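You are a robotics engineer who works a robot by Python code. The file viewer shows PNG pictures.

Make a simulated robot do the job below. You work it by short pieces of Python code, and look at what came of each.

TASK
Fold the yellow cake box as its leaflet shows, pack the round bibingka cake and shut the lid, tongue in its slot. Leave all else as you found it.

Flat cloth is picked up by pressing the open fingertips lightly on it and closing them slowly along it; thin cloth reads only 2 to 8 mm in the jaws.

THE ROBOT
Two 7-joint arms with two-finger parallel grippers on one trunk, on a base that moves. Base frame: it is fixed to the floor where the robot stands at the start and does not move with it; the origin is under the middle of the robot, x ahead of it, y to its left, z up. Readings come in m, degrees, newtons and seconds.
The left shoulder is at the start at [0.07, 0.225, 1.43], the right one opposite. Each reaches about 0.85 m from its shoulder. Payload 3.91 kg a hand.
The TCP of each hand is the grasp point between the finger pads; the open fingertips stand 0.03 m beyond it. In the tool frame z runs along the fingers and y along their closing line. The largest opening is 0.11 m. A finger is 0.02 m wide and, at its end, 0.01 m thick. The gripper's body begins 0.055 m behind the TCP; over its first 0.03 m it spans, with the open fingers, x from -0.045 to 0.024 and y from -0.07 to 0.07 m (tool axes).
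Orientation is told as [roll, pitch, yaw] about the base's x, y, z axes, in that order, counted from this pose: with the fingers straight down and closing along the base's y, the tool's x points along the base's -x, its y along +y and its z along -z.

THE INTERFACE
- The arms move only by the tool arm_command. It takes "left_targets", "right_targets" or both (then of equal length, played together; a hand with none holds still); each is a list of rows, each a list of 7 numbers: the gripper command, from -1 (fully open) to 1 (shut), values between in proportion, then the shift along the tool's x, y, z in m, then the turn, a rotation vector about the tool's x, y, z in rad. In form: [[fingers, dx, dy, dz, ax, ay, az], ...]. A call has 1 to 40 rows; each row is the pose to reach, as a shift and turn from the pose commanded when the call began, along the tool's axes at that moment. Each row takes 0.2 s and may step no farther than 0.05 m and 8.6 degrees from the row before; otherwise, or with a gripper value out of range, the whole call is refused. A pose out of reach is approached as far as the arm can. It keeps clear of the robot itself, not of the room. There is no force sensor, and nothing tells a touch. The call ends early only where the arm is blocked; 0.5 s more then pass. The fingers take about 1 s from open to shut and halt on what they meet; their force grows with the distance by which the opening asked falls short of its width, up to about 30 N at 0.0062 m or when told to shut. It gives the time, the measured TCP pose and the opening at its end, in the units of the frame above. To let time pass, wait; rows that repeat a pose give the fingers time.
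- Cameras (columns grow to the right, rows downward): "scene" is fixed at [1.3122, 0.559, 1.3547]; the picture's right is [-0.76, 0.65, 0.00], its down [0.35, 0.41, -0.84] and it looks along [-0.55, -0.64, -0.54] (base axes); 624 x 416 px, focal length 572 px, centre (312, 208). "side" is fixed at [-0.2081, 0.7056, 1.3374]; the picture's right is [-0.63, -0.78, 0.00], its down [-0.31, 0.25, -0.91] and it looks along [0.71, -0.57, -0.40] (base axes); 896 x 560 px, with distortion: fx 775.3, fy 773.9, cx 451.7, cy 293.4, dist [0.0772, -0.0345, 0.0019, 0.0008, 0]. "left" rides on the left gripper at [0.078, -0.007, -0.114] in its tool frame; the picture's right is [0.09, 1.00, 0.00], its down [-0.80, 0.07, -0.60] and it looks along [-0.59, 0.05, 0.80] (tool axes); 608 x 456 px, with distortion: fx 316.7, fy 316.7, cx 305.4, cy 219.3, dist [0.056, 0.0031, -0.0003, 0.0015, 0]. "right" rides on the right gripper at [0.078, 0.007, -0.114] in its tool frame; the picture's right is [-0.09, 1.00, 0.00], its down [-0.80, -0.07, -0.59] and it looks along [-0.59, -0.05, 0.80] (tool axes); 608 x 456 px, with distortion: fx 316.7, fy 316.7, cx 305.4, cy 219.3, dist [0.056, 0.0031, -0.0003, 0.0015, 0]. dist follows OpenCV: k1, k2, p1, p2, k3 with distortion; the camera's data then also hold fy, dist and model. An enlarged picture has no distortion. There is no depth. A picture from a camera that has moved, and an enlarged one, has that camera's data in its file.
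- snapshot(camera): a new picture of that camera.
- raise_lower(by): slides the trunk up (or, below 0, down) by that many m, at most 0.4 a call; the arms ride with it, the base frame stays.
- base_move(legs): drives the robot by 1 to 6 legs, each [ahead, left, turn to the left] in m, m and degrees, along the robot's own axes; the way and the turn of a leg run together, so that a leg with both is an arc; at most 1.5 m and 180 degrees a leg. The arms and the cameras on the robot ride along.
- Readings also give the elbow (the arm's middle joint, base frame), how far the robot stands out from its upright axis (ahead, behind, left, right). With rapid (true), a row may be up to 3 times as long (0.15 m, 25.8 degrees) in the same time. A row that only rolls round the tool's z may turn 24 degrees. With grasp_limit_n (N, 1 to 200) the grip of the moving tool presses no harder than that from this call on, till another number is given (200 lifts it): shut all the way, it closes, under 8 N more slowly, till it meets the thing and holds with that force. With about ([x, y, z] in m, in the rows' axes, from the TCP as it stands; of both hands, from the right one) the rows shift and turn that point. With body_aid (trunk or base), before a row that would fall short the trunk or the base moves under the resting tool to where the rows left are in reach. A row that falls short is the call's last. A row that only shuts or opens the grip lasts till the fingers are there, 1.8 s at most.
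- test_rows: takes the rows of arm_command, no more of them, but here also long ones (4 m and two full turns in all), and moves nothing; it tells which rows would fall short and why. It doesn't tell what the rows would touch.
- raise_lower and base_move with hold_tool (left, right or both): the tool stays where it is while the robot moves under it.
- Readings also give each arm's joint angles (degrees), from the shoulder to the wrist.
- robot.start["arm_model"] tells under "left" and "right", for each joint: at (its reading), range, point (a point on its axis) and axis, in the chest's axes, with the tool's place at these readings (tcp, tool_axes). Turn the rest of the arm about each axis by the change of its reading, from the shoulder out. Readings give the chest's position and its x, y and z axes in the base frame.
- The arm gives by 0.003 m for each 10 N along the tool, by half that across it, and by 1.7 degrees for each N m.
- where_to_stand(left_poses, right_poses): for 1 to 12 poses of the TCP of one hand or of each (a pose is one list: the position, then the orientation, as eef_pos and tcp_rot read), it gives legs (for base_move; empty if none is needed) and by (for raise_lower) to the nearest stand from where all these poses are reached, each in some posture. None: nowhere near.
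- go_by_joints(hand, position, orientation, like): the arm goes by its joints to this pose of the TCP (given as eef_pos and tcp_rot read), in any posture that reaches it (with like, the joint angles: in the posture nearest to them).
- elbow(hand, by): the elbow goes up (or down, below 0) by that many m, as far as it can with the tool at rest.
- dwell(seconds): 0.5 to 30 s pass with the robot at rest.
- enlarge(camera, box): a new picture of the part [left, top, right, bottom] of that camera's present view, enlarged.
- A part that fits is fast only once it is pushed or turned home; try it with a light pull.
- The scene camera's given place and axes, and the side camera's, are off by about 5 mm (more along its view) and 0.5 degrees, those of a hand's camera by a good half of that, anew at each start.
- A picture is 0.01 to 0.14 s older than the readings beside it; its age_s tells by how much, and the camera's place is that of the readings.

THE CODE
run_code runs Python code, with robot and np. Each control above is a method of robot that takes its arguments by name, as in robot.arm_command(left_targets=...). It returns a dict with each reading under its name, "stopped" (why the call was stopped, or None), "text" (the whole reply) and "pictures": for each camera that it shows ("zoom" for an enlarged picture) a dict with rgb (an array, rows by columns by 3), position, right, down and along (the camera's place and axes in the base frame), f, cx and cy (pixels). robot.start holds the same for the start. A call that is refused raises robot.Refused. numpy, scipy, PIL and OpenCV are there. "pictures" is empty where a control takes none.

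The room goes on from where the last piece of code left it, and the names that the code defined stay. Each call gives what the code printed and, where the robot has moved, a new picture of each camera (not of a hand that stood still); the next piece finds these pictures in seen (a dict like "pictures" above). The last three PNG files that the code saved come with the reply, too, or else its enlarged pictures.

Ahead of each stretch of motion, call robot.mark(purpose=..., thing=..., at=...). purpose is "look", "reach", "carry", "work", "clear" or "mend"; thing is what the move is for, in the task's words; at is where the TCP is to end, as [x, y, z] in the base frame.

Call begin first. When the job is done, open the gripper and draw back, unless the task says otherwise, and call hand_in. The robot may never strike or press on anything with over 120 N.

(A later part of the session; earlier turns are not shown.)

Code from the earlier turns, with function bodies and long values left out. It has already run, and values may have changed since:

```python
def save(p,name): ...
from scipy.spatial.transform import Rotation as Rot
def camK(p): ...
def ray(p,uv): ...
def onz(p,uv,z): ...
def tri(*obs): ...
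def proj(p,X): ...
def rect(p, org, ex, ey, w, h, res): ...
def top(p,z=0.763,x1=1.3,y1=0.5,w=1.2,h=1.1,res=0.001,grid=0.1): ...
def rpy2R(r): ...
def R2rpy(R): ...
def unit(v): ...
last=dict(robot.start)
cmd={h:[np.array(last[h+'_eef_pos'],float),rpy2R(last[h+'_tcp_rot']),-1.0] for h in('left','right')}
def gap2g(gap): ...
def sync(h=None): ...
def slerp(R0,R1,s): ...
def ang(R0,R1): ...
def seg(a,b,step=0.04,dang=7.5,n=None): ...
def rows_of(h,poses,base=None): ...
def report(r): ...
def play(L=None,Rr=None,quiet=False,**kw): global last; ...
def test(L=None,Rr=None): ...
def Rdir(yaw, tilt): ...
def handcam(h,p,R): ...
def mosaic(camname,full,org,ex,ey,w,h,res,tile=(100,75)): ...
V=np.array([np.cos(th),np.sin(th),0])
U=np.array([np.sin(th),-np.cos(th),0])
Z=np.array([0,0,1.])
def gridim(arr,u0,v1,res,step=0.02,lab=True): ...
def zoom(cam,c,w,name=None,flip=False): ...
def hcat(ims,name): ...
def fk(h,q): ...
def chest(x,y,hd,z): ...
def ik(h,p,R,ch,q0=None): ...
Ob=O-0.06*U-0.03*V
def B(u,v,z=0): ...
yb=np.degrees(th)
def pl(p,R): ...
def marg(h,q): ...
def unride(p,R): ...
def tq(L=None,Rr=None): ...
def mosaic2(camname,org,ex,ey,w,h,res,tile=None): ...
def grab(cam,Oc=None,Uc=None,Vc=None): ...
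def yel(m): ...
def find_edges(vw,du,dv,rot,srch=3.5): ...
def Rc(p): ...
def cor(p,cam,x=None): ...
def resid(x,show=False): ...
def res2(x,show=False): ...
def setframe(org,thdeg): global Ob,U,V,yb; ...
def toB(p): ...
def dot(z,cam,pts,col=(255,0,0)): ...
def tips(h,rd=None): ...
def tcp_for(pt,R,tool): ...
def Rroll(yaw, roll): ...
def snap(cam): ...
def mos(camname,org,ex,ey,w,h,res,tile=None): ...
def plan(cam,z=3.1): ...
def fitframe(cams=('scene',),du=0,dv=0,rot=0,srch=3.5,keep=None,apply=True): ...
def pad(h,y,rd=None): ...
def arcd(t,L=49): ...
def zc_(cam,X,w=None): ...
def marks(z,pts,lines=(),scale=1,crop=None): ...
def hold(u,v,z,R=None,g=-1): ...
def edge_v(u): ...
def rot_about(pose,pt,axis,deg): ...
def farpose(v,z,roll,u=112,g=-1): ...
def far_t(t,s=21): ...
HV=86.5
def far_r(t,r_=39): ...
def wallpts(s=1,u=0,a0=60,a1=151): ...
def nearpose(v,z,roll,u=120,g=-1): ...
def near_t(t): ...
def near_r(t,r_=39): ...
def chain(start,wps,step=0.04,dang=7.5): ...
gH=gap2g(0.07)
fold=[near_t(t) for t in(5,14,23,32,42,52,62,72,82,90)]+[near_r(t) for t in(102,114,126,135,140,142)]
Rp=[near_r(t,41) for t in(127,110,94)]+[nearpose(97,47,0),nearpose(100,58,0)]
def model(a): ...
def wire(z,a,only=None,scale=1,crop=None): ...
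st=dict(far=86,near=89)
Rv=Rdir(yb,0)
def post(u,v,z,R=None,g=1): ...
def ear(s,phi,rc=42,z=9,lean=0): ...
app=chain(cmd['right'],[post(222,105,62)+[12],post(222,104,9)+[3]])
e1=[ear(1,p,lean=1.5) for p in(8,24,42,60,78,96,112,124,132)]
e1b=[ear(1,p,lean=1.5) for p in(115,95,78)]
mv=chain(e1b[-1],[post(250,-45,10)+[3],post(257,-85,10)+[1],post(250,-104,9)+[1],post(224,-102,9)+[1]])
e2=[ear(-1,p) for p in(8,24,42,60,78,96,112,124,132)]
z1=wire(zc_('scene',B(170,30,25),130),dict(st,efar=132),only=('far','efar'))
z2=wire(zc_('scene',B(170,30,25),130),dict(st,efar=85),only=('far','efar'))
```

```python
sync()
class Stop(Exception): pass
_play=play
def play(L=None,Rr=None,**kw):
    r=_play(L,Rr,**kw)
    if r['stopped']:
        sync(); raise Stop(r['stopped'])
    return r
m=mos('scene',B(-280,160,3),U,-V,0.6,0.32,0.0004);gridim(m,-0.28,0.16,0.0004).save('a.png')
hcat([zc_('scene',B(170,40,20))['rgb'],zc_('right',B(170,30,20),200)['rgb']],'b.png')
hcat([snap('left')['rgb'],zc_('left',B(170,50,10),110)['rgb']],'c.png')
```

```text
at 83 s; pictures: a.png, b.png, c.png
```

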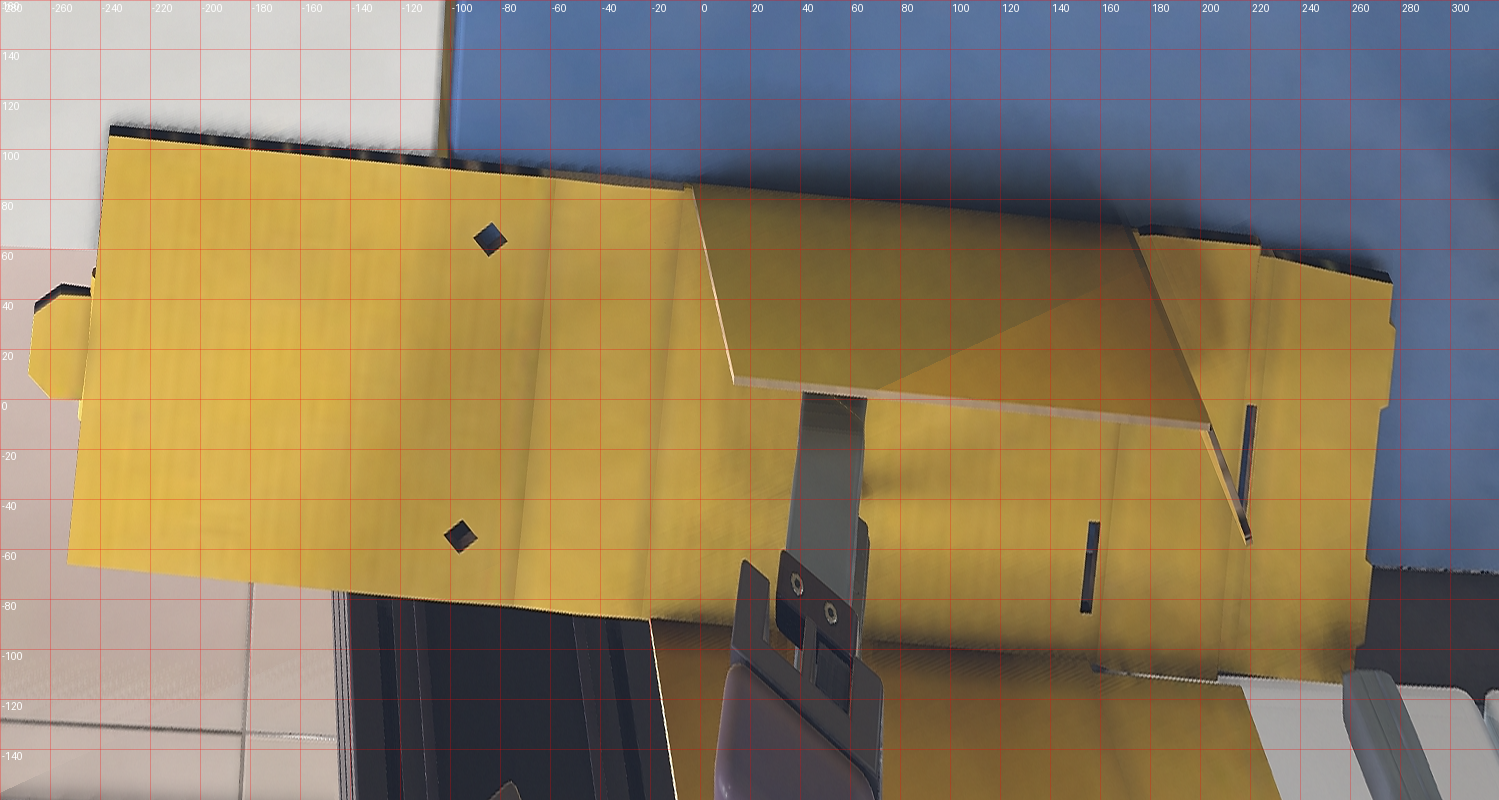

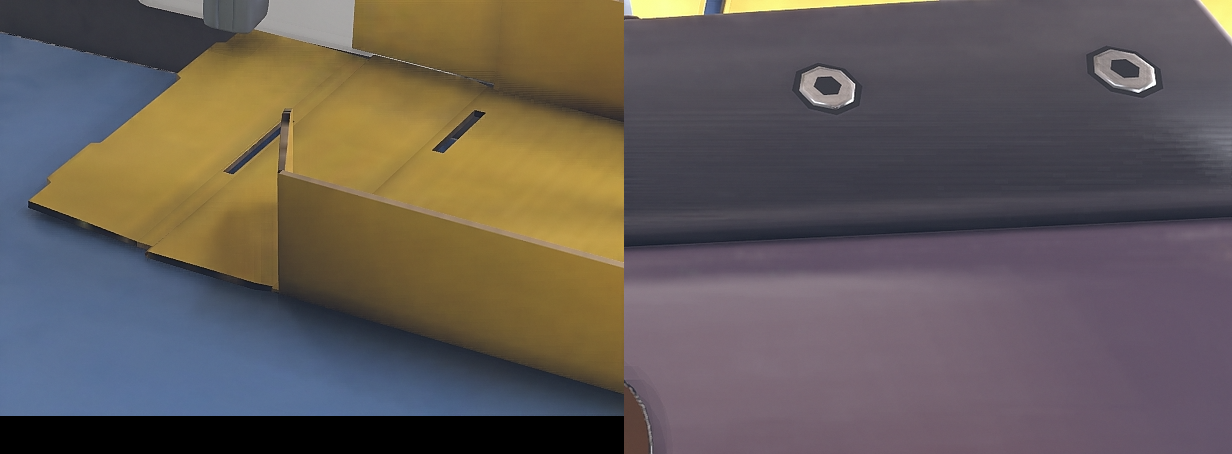

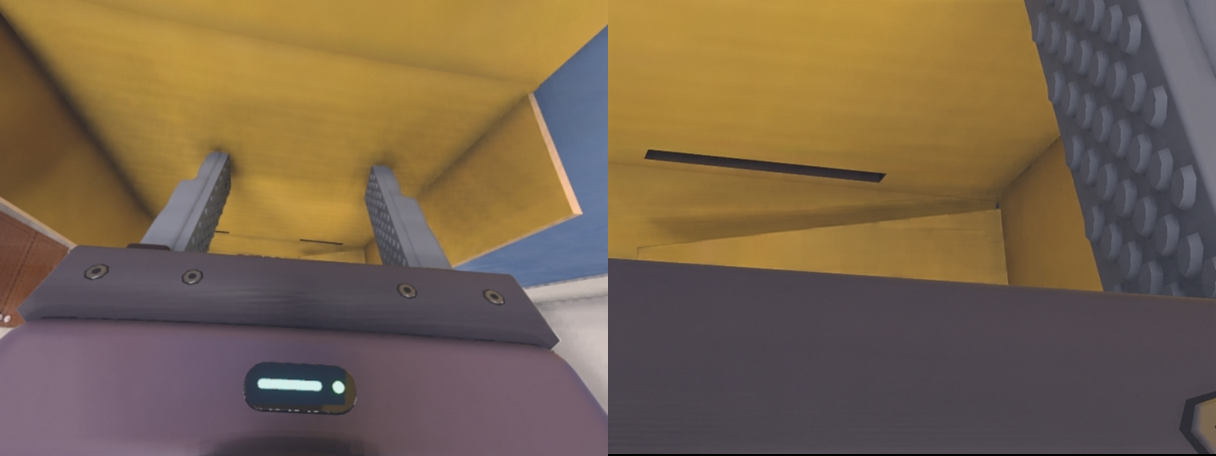

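```python
setframe(B(-12,-2.5,0),yb-5.7)
fitframe(('scene',),0,0,0,keep=lambda e:abs(e[1])<88 and not(160<e[0]<240 and e[1]>-10))
print(Ob,yb,edge_v(50),edge_v(215),'holder',toB(cmd['left'][0]+cmd['left'][1]@np.array([0.01,0,0.03])),'right',toB(cmd['right'][0]))
st=dict(far=86,near=89,efar=62)
hcat([wire(zc_('scene',B(170,20,25),110),st),wire(zc_('side',B(0,0,25),200),st,only=('far','near'))],'a.png')
```

```text
frame shift [0.99 0.02 0.1 ] n 50 rms 0.65
[ 0.4635 -0.0163  0.76  ] 18.6300671835993 -46.680125832716506 -39.04689119170985 holder [57.7 13.6  3.5] right [278.5 -68.5  42.5]
at 83 s; pictures: a.png
```

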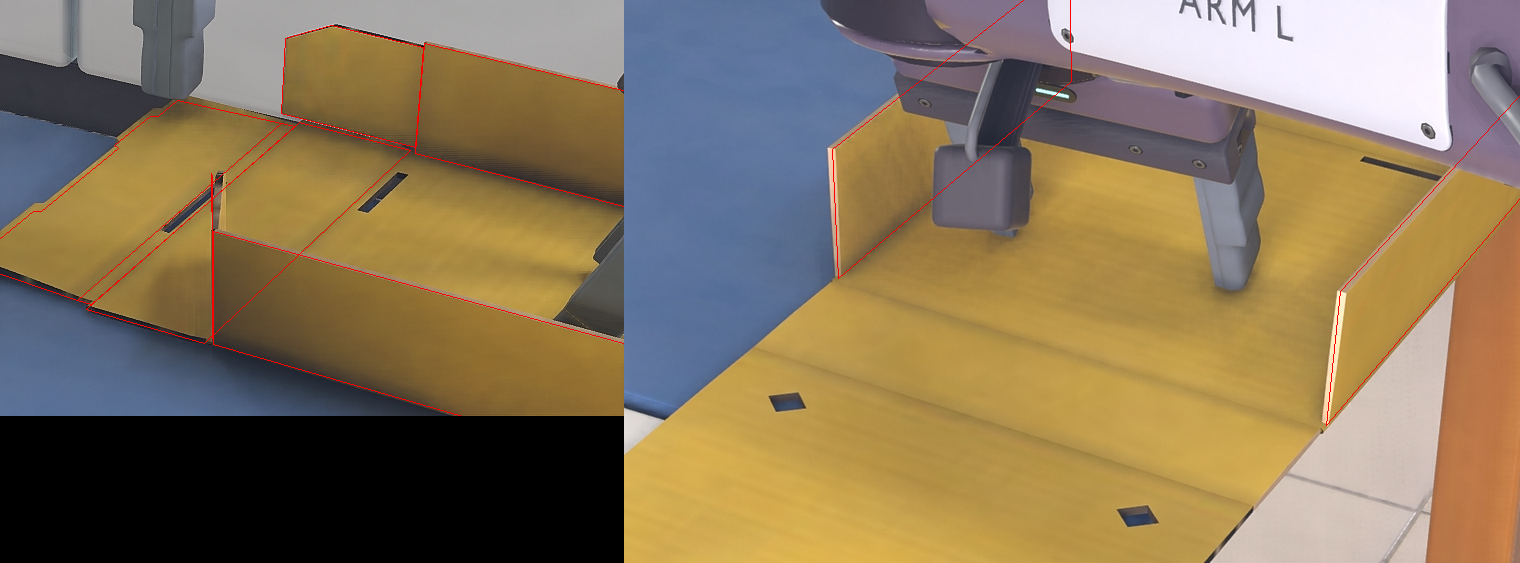

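```python
def ear2(s,phi,tilt=0,z=9,lean=0,r=None):
    f=np.radians(phi);d=np.array([np.cos(f),-s*np.sin(f)]);n=np.array([np.sin(f),s*np.cos(f)])
    hu=np.interp(phi,[50,70],[10,14]) if tilt or phi<70 else 14
    if phi<=90: cn=np.array([-hu,-s*10]);r_=52 if r is None else r
    else: cn=np.array([-hu,s*10]);r_=np.interp(phi,[90,135],[32,40]) if r is None else r
    c=np.array([176.3,s*(HV+lean)])+r_*d+1.5*n-cn
    return post(c[0],c[1],z,Rdir(yb,tilt))
Lp=seg(cmd['left'],[cmd['left'][0]-0.0068*Z,cmd['left'][1],gH],n=3)
cmd['right'][2]=1
s0=ear2(-1,-4,15)
app=chain(cmd['right'],[post(262,-100,11,Rdir(yb,8))+[2],s0+[2]])
e2=[ear2(-1,p,np.interp(p,[50,90],[15,0])) for p in(4,15,28,42,56,70)]
e2b=[ear2(-1,p,np.interp(p,[50,90],[15,0])) for p in(80,90,100,108)]
n=len(app+e2+e2b);print(tq(Lp+[Lp[-1]]*(n-3),app+e2+e2b))
robot.mark(purpose='reach',thing='near ear of the cake box',at=[float(v) for v in app[-1][0]])
r=play(Lp,app)
robot.mark(purpose='work',thing='near ear of the cake box',at=[float(v) for v in e2[-1][0]])
r=play(Rr=e2)
st=dict(far=86,near=89,efar=67,enear=70)
hcat([wire(zc_('scene',B(190,-30,25),110),st),wire(zc_('right',B(195,-55,25),220),st,only=('near','enear','front'))],'a.png')
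```

```text
every row is in reach
t 85.6 stopped None
left [ 0.4924 -0.0608  0.7941] [0.1, -30.2, -66.7] gap 0.0697 err mm [0.  0.1 6.4] deg 0.4 [4.8, 0.3, -25.3, 80.0, -57.5, -54.8, -7.1]
right [ 0.4348 -0.277   0.7994] [0.0, -14.9, 18.5] gap 0.0001 err mm [-1.1 -0.1  1.4] deg 0.2 [-48.6, 0.6, 5.3, 123.2, -8.4, -59.6, 8.8]
t 87.3 stopped None
left [ 0.4925 -0.0608  0.7941] [0.0, -30.1, -66.6] gap 0.0697 err mm [0.1 0.1 6.4] deg 0.2 [4.8, 0.4, -25.3, 80.2, -57.5, -54.9, -7.1]
right [ 0.4804 -0.2309  0.8008] [0.1, -7.5, 18.6] gap 0.0001 err mm [-0.7  0.6  2.1] deg 0.1 [-32.3, 2.5, -0.6, 116.4, -4.5, -76.6, 9.9]
at 87 s; pictures: scene, right, side, a.png
```

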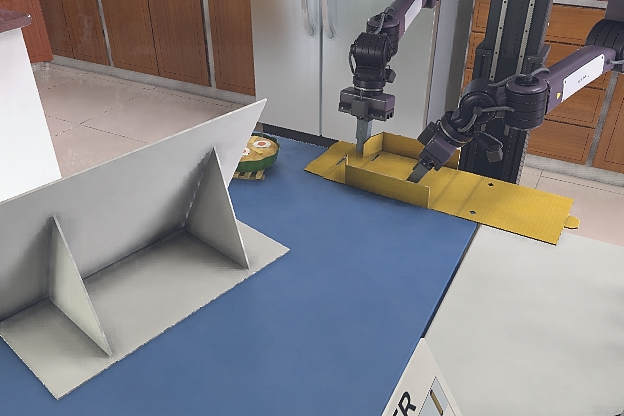

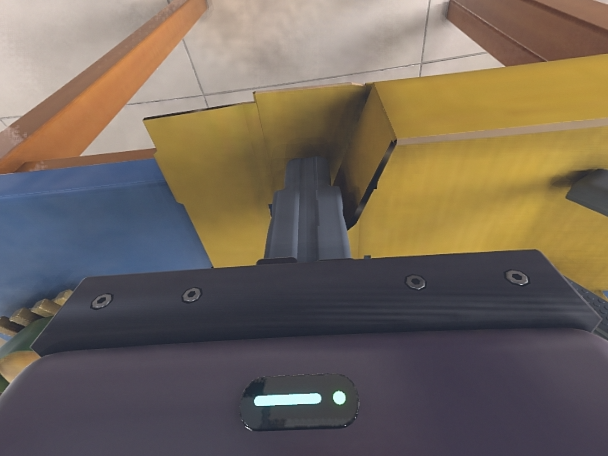

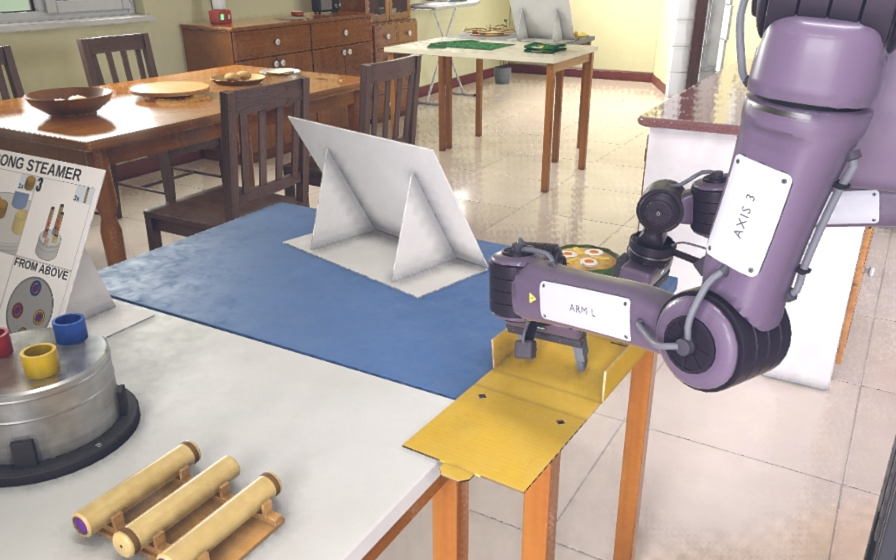

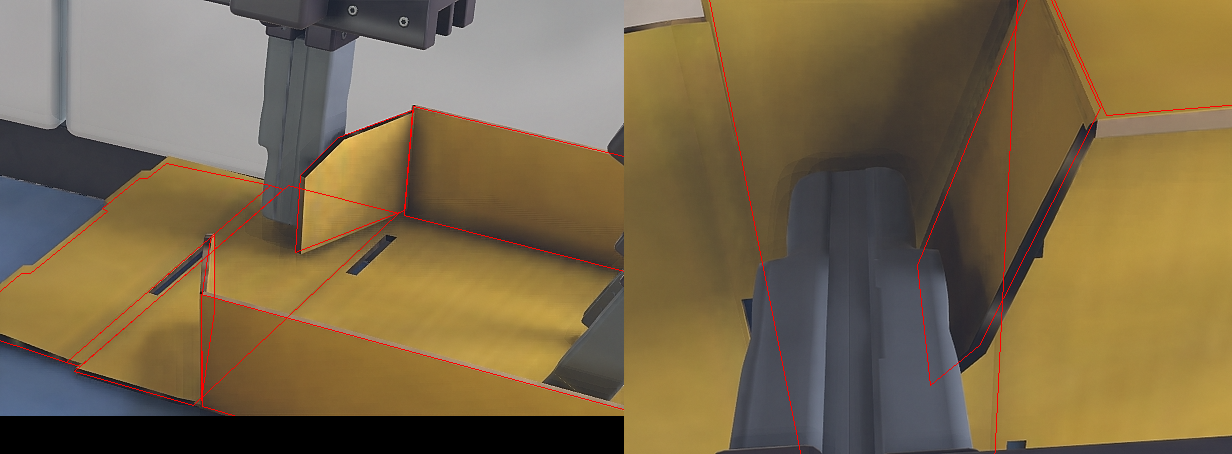

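```python
robot.mark(purpose='work',thing='near ear of the cake box',at=[float(v) for v in e2b[-1][0]])
r=play(Rr=e2b)
st=dict(far=86,near=89,efar=67,enear=108)
hcat([wire(zc_('scene',B(190,-30,25),110),st),wire(zc_('right',B(175,-55,25),220),st,only=('near','enear','front'))],'a.png')
```

```text
t 88.5 stopped None
left [ 0.4925 -0.0608  0.7941] [0.0, -30.1, -66.6] gap 0.0697 err mm [0.1 0.1 6.4] deg 0.2 [4.8, 0.4, -25.3, 80.2, -57.5, -54.9, -7.1]
right [ 0.4799 -0.2001  0.7999] [0.3, 0.5, 18.7] gap 0.0001 err mm [-1.1  1.2  0.9] deg 0.6 [-24.6, 2.0, -4.9, 111.7, -3.5, -87.3, 12.2]
at 89 s; pictures: scene, right, side, a.png
```

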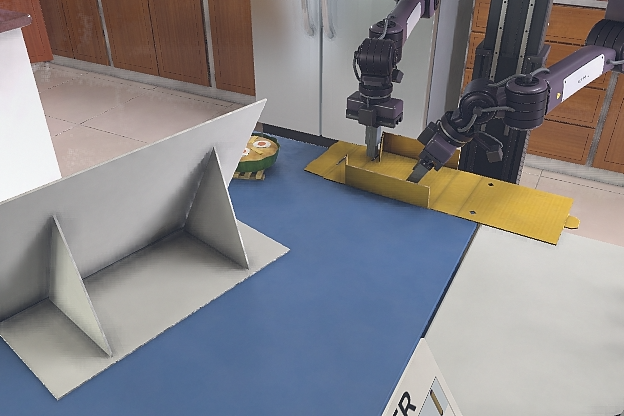

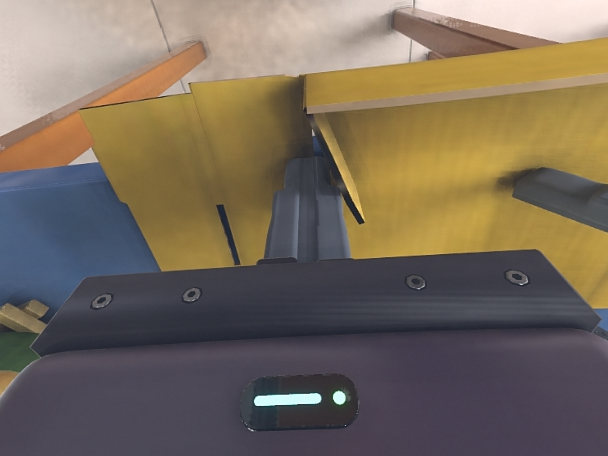

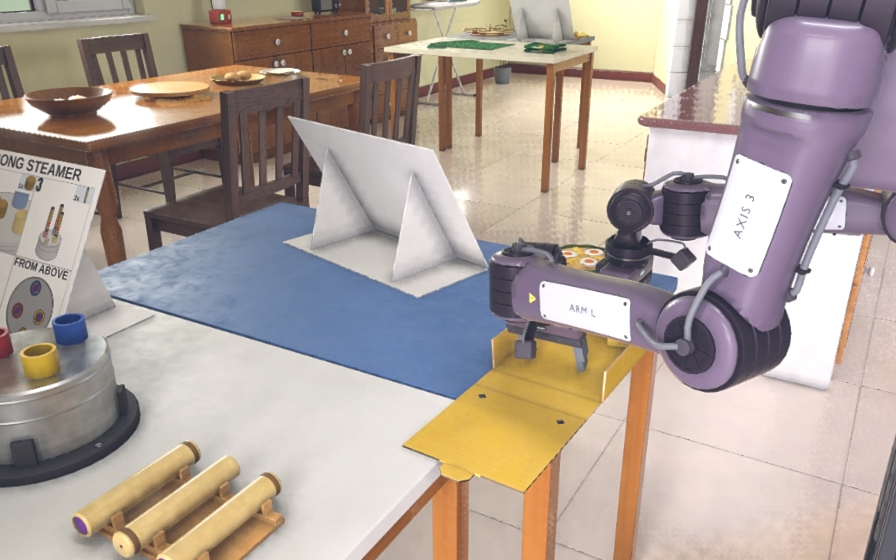

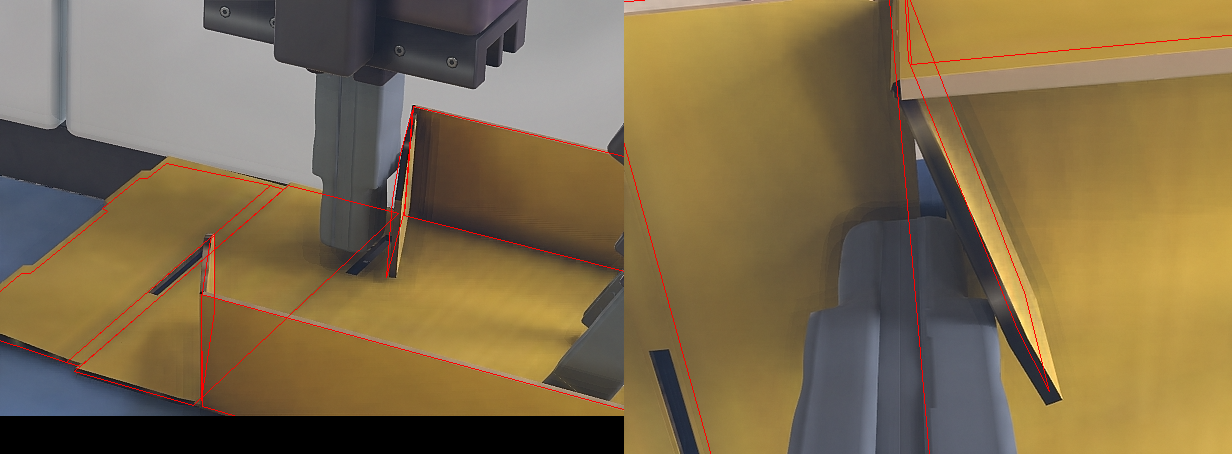

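```python
e2c=[ear2(-1,p) for p in(117,125,131)]
robot.mark(purpose='work',thing='near ear of the cake box',at=[float(v) for v in e2c[-1][0]])
r=play(Rr=e2c)
bk=[ear2(-1,p,r=38) for p in(115,97)]+[post(200,-42,9),post(218,-12,9),post(224,22,9),post(220,52,9)]
robot.mark(purpose='reach',thing='far ear of the cake box',at=[float(v) for v in bk[-1][0]])
r=play(Rr=bk)
st=dict(far=86,near=89,efar=67,enear=86)
hcat([wire(zc_('scene',B(190,-10,25),110),st),wire(snap('right'),st,only=('near','enear','front','far','efar'))],'a.png')
```

```text
t 89.4 stopped None
left [ 0.4925 -0.0608  0.7941] [0.0, -30.1, -66.6] gap 0.0697 err mm [0.1 0.1 6.4] deg 0.2 [4.8, 0.4, -25.3, 80.2, -57.5, -54.9, -7.1]
right [ 0.4725 -0.1888  0.7996] [0.3, 0.4, 18.5] gap 0.0001 err mm [-0.5 -0.8  0.6] deg 0.5 [-24.5, 3.5, -8.3, 111.8, -2.3, -87.3, 14.8]
t 91.1 stopped None
left [ 0.4926 -0.0608  0.7941] [0.0, -30.2, -66.6] gap 0.0697 err mm [0.2 0.1 6.4] deg 0.3 [4.7, 0.4, -25.4, 80.4, -57.5, -54.9, -7.1]
right [ 0.5832 -0.2077  0.799 ] [0.2, 0.5, 24.2] gap 0.0001 err mm [0.1 0.5 0. ] deg 0.5 [-7.1, -0.8, 4.7, 97.1, -8.1, -90.4, 1.2]
at 91 s; pictures: scene, right, side, a.png
```

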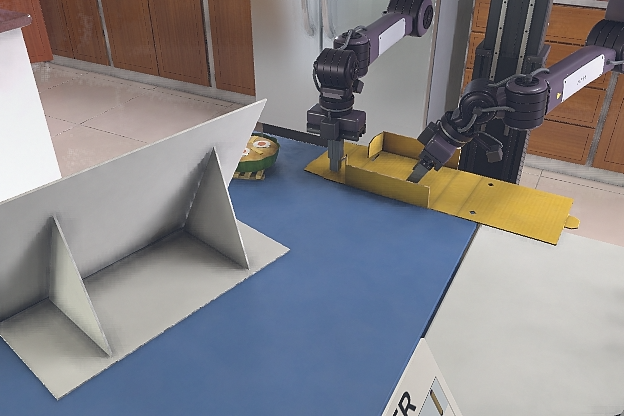

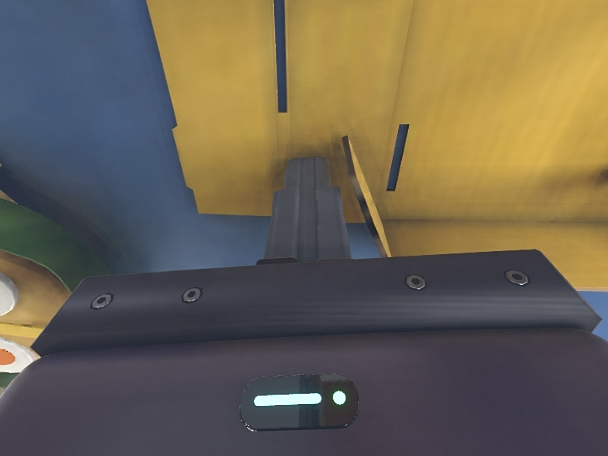

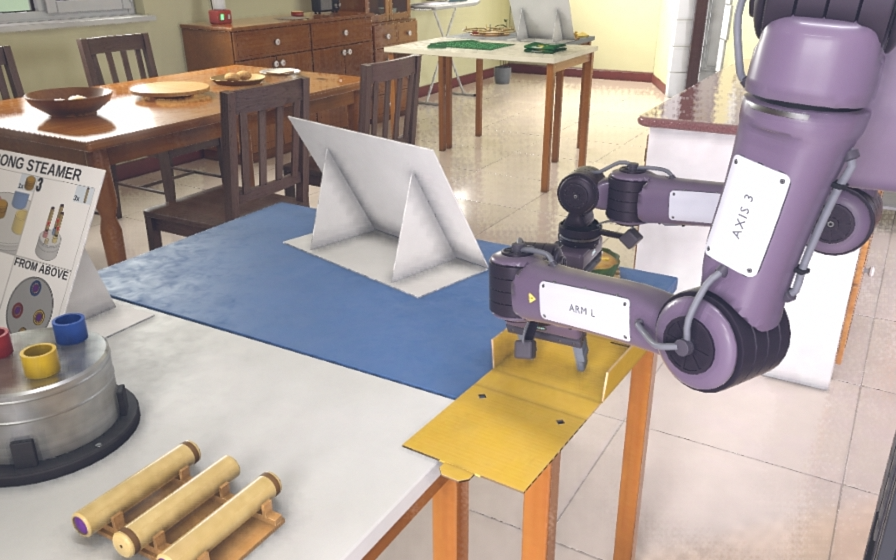

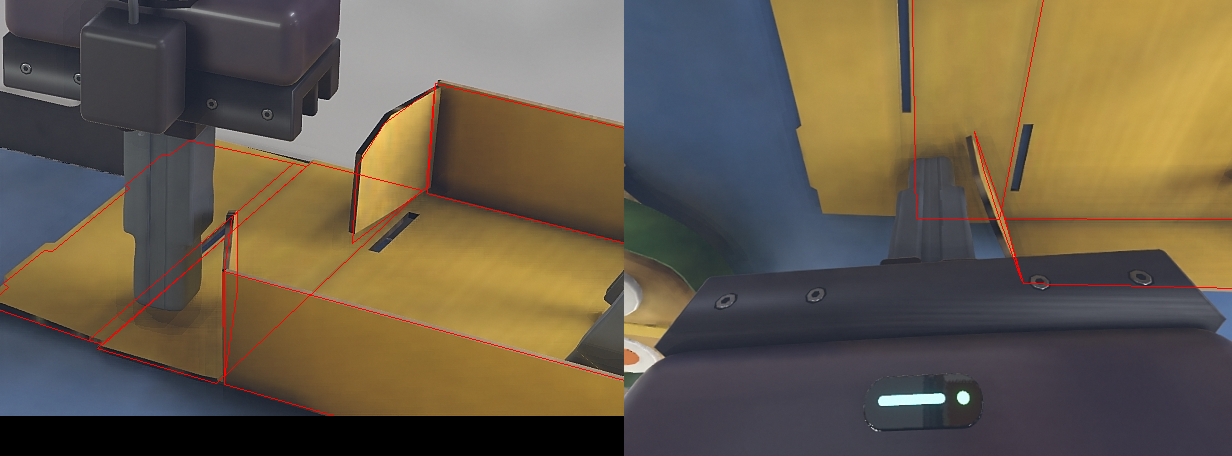

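```python
Rv=Rdir(yb,0)
def err(h): return (np.array(last[h+'_eef_pos'])-cmd[h][0])*1000
e1=[ear2(1,p,lean=2) for p in(68,79,90,100,108)]
robot.mark(purpose='work',thing='far ear of the cake box',at=[float(v) for v in e1[-1][0]])
r=play(Rr=e1)
z1=wire(zc_('scene',B(190,30,25),110),dict(st,efar=108),only=('far','efar','front'))
if np.linalg.norm(err('left')[:2])<1.5 and np.linalg.norm(err('right')[:2])<2.5:
    e1c=[ear2(1,p,lean=2) for p in(117,125,132)]
    robot.mark(purpose='work',thing='far ear of the cake box',at=[float(v) for v in e1c[-1][0]])
    r=play(Rr=e1c)
    bk=[ear2(1,p,r=38,lean=2) for p in(115,97)]+[post(200,42,10),post(212,15,16)]
    robot.mark(purpose='clear',thing='far ear of the cake box',at=[float(v) for v in bk[-1][0]])
    r=play(Rr=bk)
st=dict(far=86,near=88,efar=86,enear=85)
hcat([z1,wire(zc_('scene',B(190,10,25),110),st),wire(snap('right'),st,only=('near','enear','front','far','efar'))],'a.png')
```

```text
t 92.4 stopped None
left [ 0.4926 -0.0608  0.7941] [0.0, -30.2, -66.6] gap 0.0697 err mm [0.2 0.1 6.4] deg 0.3 [4.7, 0.4, -25.3, 80.3, -57.5, -54.9, -7.1]
right [ 0.5627 -0.1736  0.8003] [0.4, -0.1, 18.7] gap 0.0001 err mm [-0.8 -0.1  1.3] deg 0.4 [-8.6, 0.0, -2.9, 98.5, -3.3, -89.8, 9.4]
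t 93.4 stopped None
left [ 0.4926 -0.0608  0.7941] [0.0, -30.3, -66.7] gap 0.0697 err mm [0.2 0.1 6.4] deg 0.4 [4.7, 0.4, -25.3, 80.3, -57.5, -54.9, -7.1]
right [ 0.5619 -0.1562  0.8008] [0.5, 0.0, 18.7] gap 0.0001 err mm [0.  1.1 1.8] deg 0.5 [-7.3, 0.3, -5.6, 97.4, -2.4, -89.9, 11.2]
t 94.8 stopped None
left [ 0.4927 -0.0608  0.7941] [0.0, -30.3, -66.7] gap 0.0697 err mm [0.3 0.1 6.4] deg 0.4 [4.7, 0.4, -25.3, 80.2, -57.5, -54.9, -7.1]
right [ 0.5448 -0.2123  0.8072] [0.5, -0.1, 18.8] gap 0.0001 err mm [-0.7  0.1  1.2] deg 0.5 [-14.7, -1.3, 2.9, 105.1, -5.2, -90.3, 5.2]
at 95 s; pictures: scene, right, side, a.png
```

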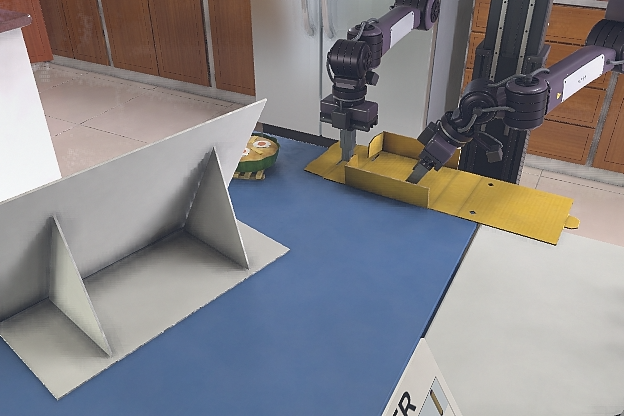

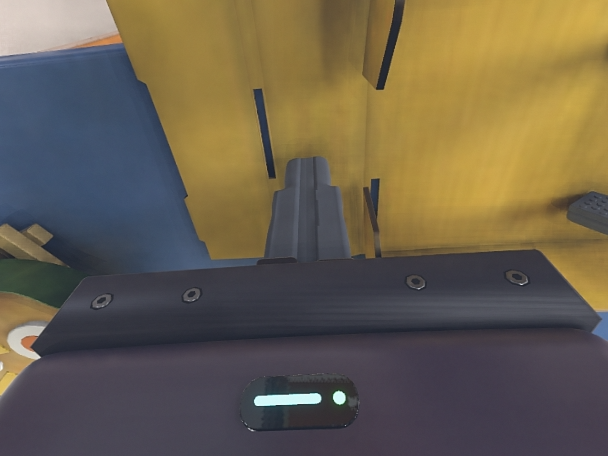

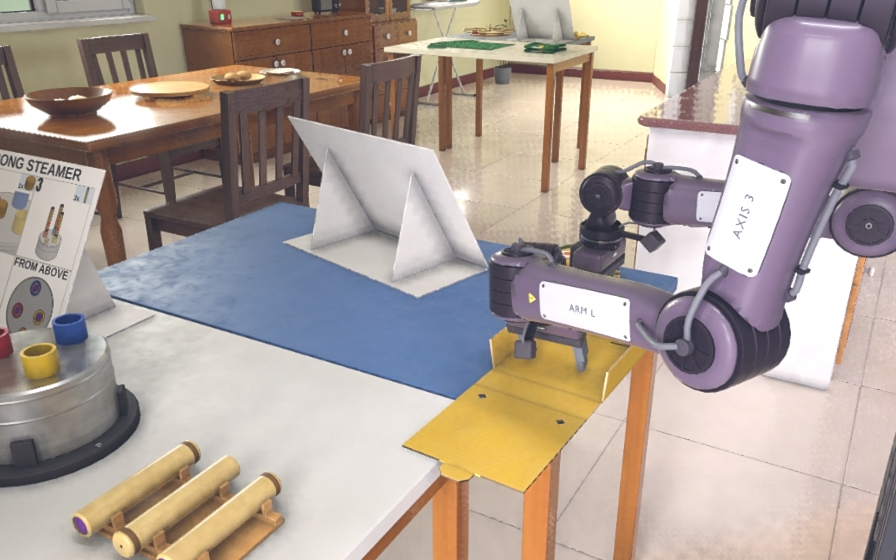

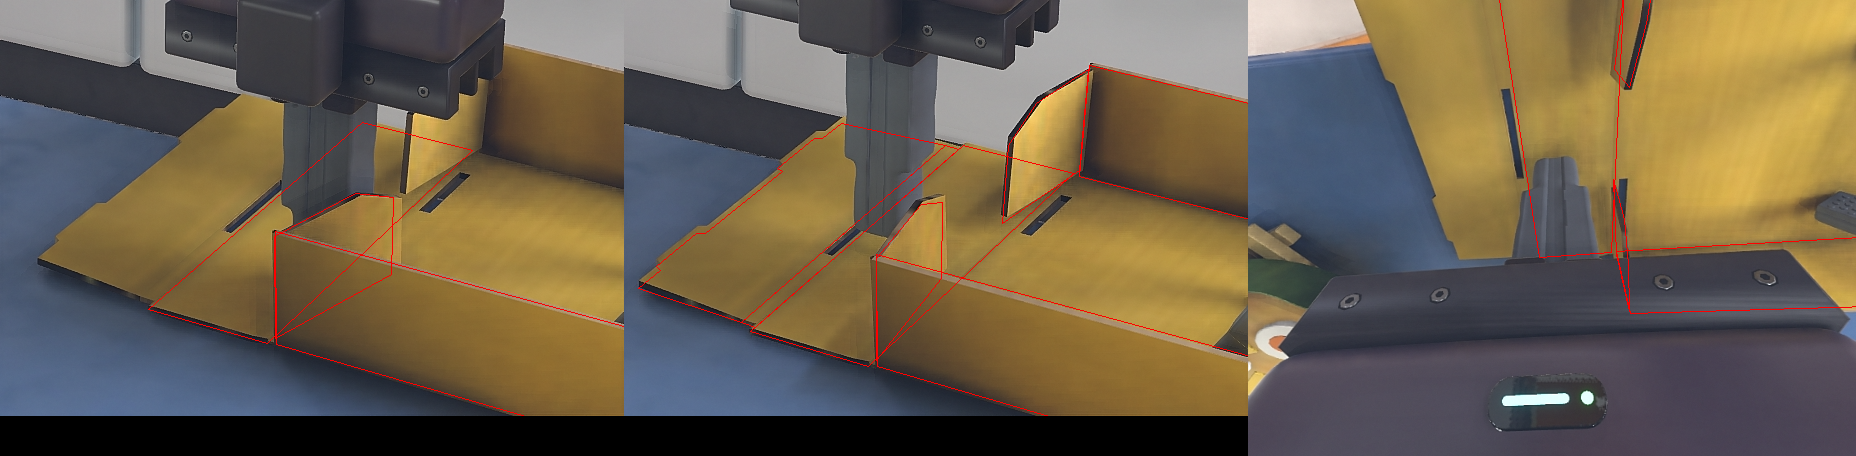

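```python
fitframe(('scene',),0,0,0,keep=lambda e:abs(e[1])<88 and not(160<e[0]<240))
GF=45.;gF=gap2g(GF/1000)
def RF(tilt,roll): # tilt ahead, then lean so that the fingers point toward the box (-u)
    return Rot.from_rotvec(V*np.radians(roll)).as_matrix()@Rdir(yb,tilt)
print('z.U',RF(0,20)[:,2]@U,'y.U',RF(0,0)[:,1]@U)
def lead(u,v,z,tilt=0,roll=0,g=GF,back=10):
    R=RF(tilt,roll);return [tcp_for(B(u,v,z),R,(0,g/2+back,30)),R,gap2g(g/1000)]
def front_t(t):
    a=np.radians(t);r_=np.interp(t,[0,40,90],[72,74,84]);tau=np.interp(t,[0,50,90],[45,45,35]);q=np.radians(tau);s=np.interp(t,[0,90],[24,22])
    return lead(179+r_*np.cos(a)+1.5*np.sin(a),-82.5+s*np.sin(q)-10*np.cos(q),1.5+r_*np.sin(a)-1.5*np.cos(a)-s*np.cos(q)-10*np.sin(q),tau)
app=chain(cmd['right'],[lead(238,-60,24,18)+[3],lead(251,-98,8,36)+[3],lead(251,-97,-28,45)+[2],lead(251,-75,-30,45)+[1]])
for p in app: p[2]=gF
lift=[front_t(t) for t in(4,12,21,30,40,50,60,70,80,88)]
slide=chain(lift[-1],[lead(176,0,80,0,12)+[6]])
print(tq(Rr=app+lift+slide))
```

```text
frame shift [1.13 0.57 0.05] n 43 rms 0.45
z.U -0.34202014332566866 y.U -0.9999999999999999
every row is in reach
at 95 s; pictures: scene, side, 629_zoom.png, 630_zoom.png, 631_zoom.png
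```

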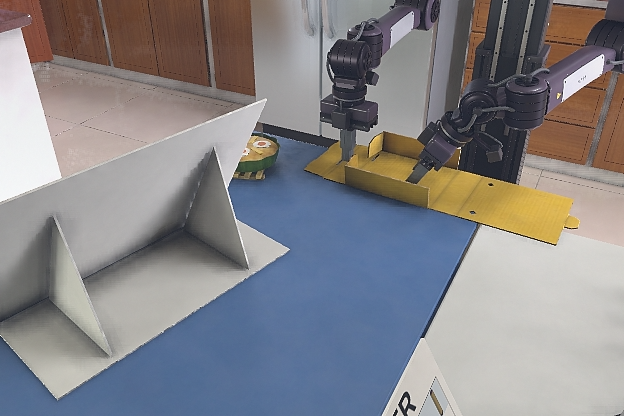

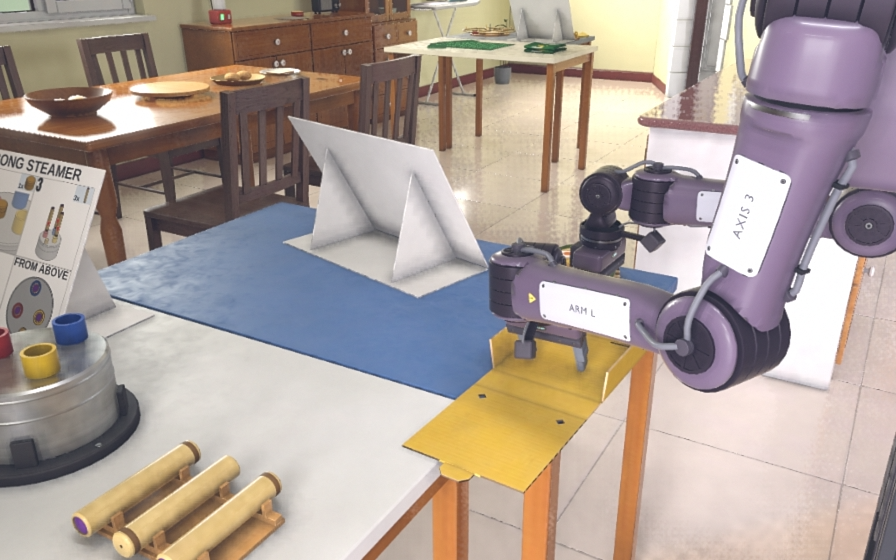

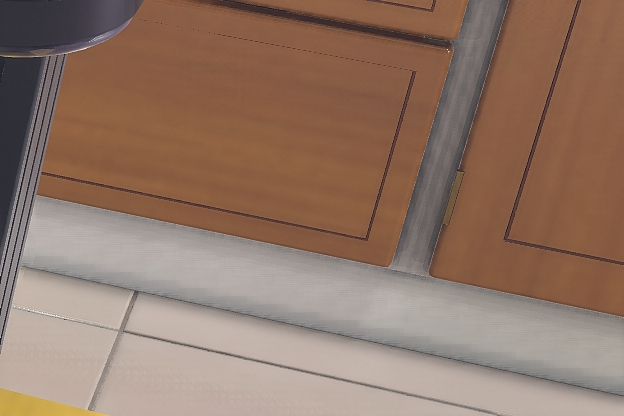

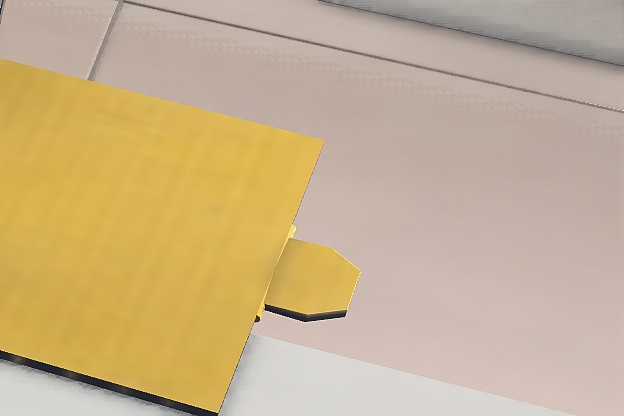

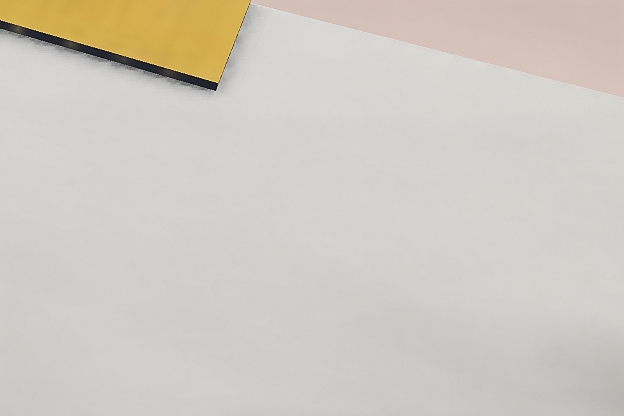

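```python
robot.mark(purpose='reach',thing='front wall of the cake box',at=[float(v) for v in app[-1][0]])
r=play(Rr=app,quiet=True)
robot.mark(purpose='work',thing='front wall of the cake box',at=[float(v) for v in lift[5][0]])
r=play(Rr=lift[:6])
st=dict(far=84,near=87,efar=86,enear=85,front=47,rim=4,inner=3)
hcat([wire(zc_('scene',B(190,0,35),130),st),wire(snap('right'),st,only=('near','enear','front','inner'))],'a.png')
```

```text
t 98.9 stopped None
left [ 0.4929 -0.0609  0.7941] [0.1, -30.3, -66.6] gap 0.0697 err mm [0.5 0.  6.4] deg 0.4 [4.9, 0.4, -25.4, 79.8, -57.0, -54.6, -7.4]
right [ 0.4569 -0.2954  0.817 ] [0.2, -44.9, 18.5] gap 0.0453 err mm [-1.7 -0.1  0.3] deg 0.2 [-56.6, -11.6, 15.5, 120.2, -16.1, -17.5, -0.8]
at 99 s; pictures: scene, right, side, a.png
```

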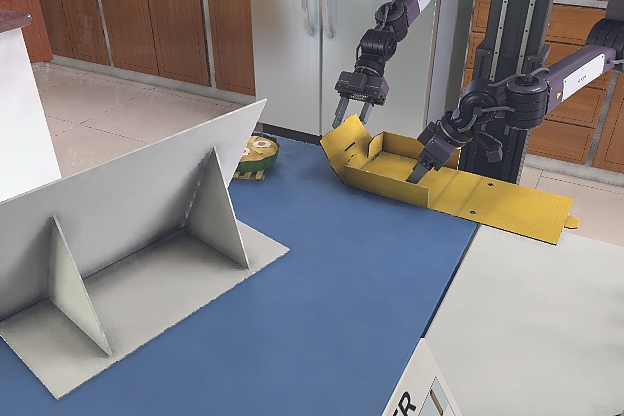

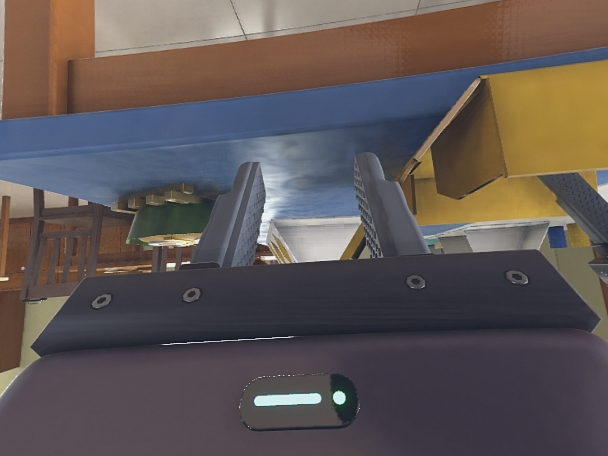

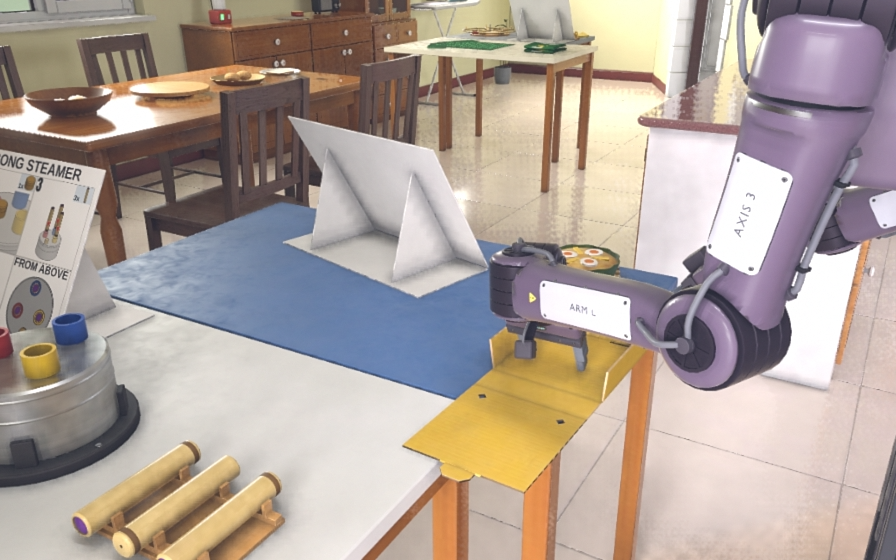

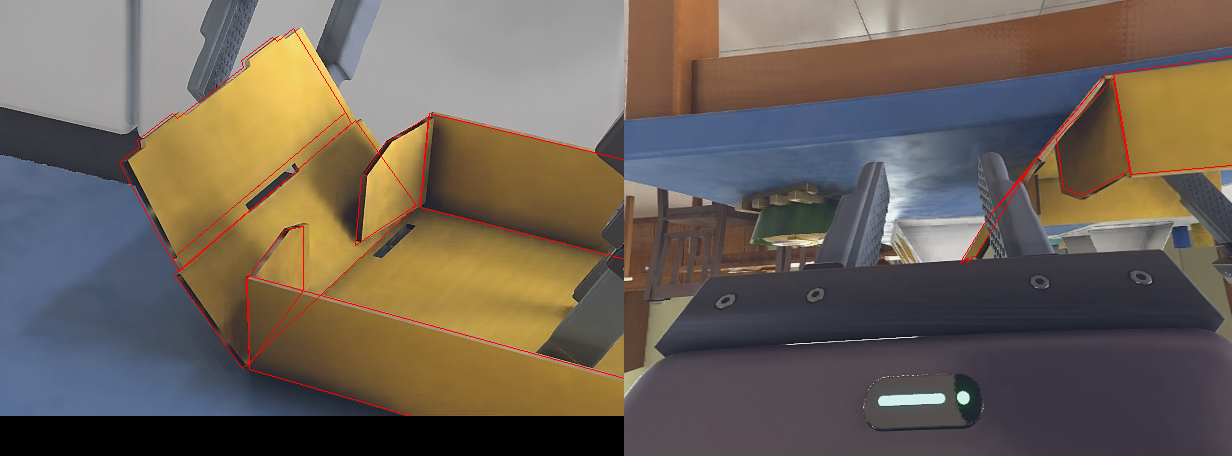

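```python
robot.mark(purpose='work',thing='front wall of the cake box',at=[float(v) for v in slide[-1][0]])
r=play(Rr=lift[6:]+slide)
st=dict(far=84,near=87,efar=88,enear=88,front=86,rim=10,inner=10)
hcat([wire(zc_('scene',B(170,0,50),140),st),wire(snap('right'),st,only=('near','enear','front','inner'))],'a.png')
```

```text
t 104.8 stopped None
left [ 0.4952 -0.0611  0.7945] [0.3, -30.2, -66.3] gap 0.0691 err mm [ 2.8 -0.2  6.8] deg 0.6 [4.7, 0.4, -25.3, 80.4, -57.1, -54.8, -7.1]
right [ 0.5334 -0.2199  0.8638] [12.2, -0.2, 18.5] gap 0.0449 err mm [0.4 0.1 1.2] deg 0.3 [22.2, 60.5, -46.7, 110.1, -71.3, -23.0, 123.9]
at 105 s; pictures: scene, right, side, a.png
```

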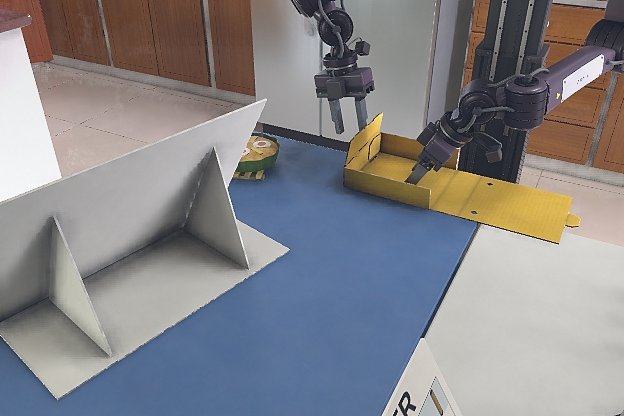

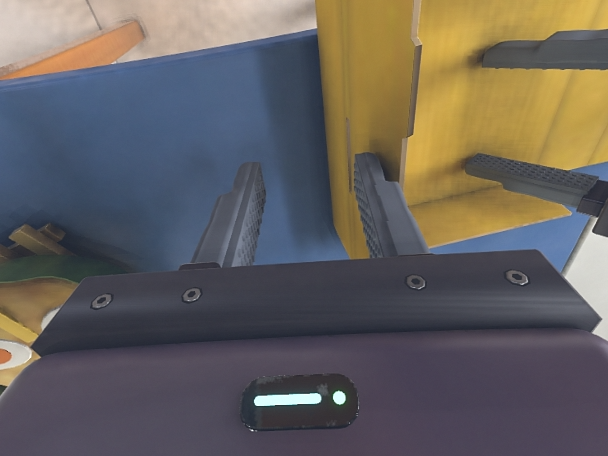

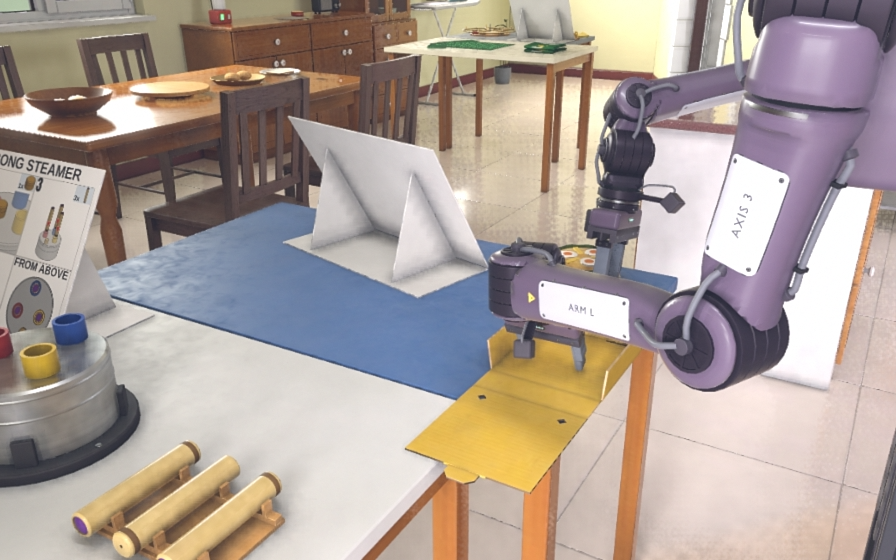

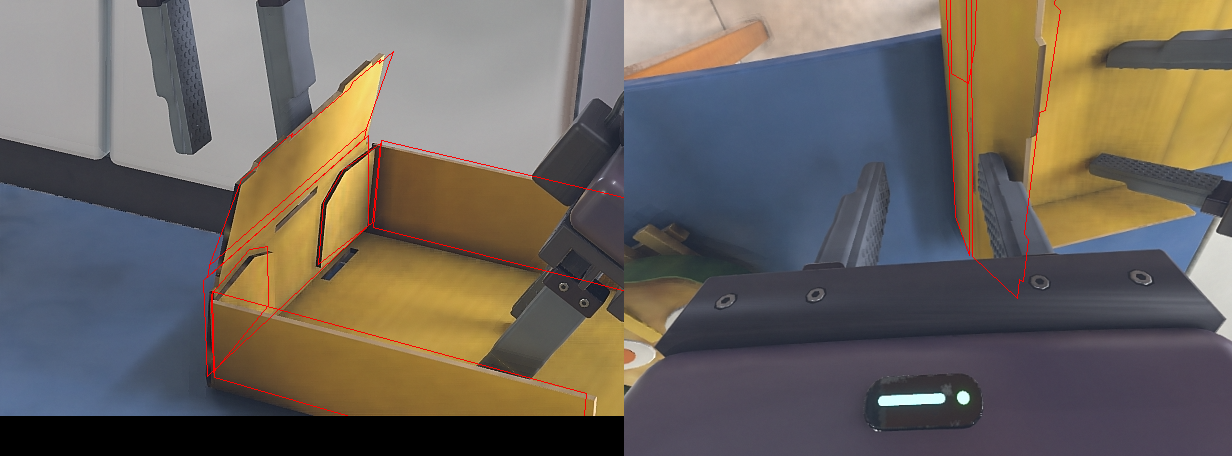

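```python
fitframe(('scene','side'),0,3,1,keep=lambda e:abs(e[1])<88 and e[0]<-5,srch=4.5)
ro=[lead(163,0,85,0,15,44),lead(149.5,0,81,0,18,43),lead(139,0,70.5,0,20,42),lead(144,0,56,0,20,42,0),lead(143.5,0,45,0,13,41,0)]
ro=chain(cmd['right'],[p+[2] for p in ro])
ro2=[lead(146,0,34,0,6,37,0),lead(152,0,24,0,0,30,0),lead(160,0,17,0,0,22,0),lead(171,0,14,0,0,9.5,0)]
print(tq(Rr=ro+ro2))
st=dict(far=84,near=87,efar=88,enear=88,front=85,rim=9,inner=9)
hcat([wire(zc_('scene',B(170,0,50),140),st),wire(snap('right'),st,only=('near','enear','front','inner')),wire(snap('left'),st,only=('near','far','back','front'))],'a.png')
```

```text
frame shift [-1.24  1.6   1.92] n 30 rms 0.24
every row is in reach
at 105 s; pictures: scene, side, a.png
```

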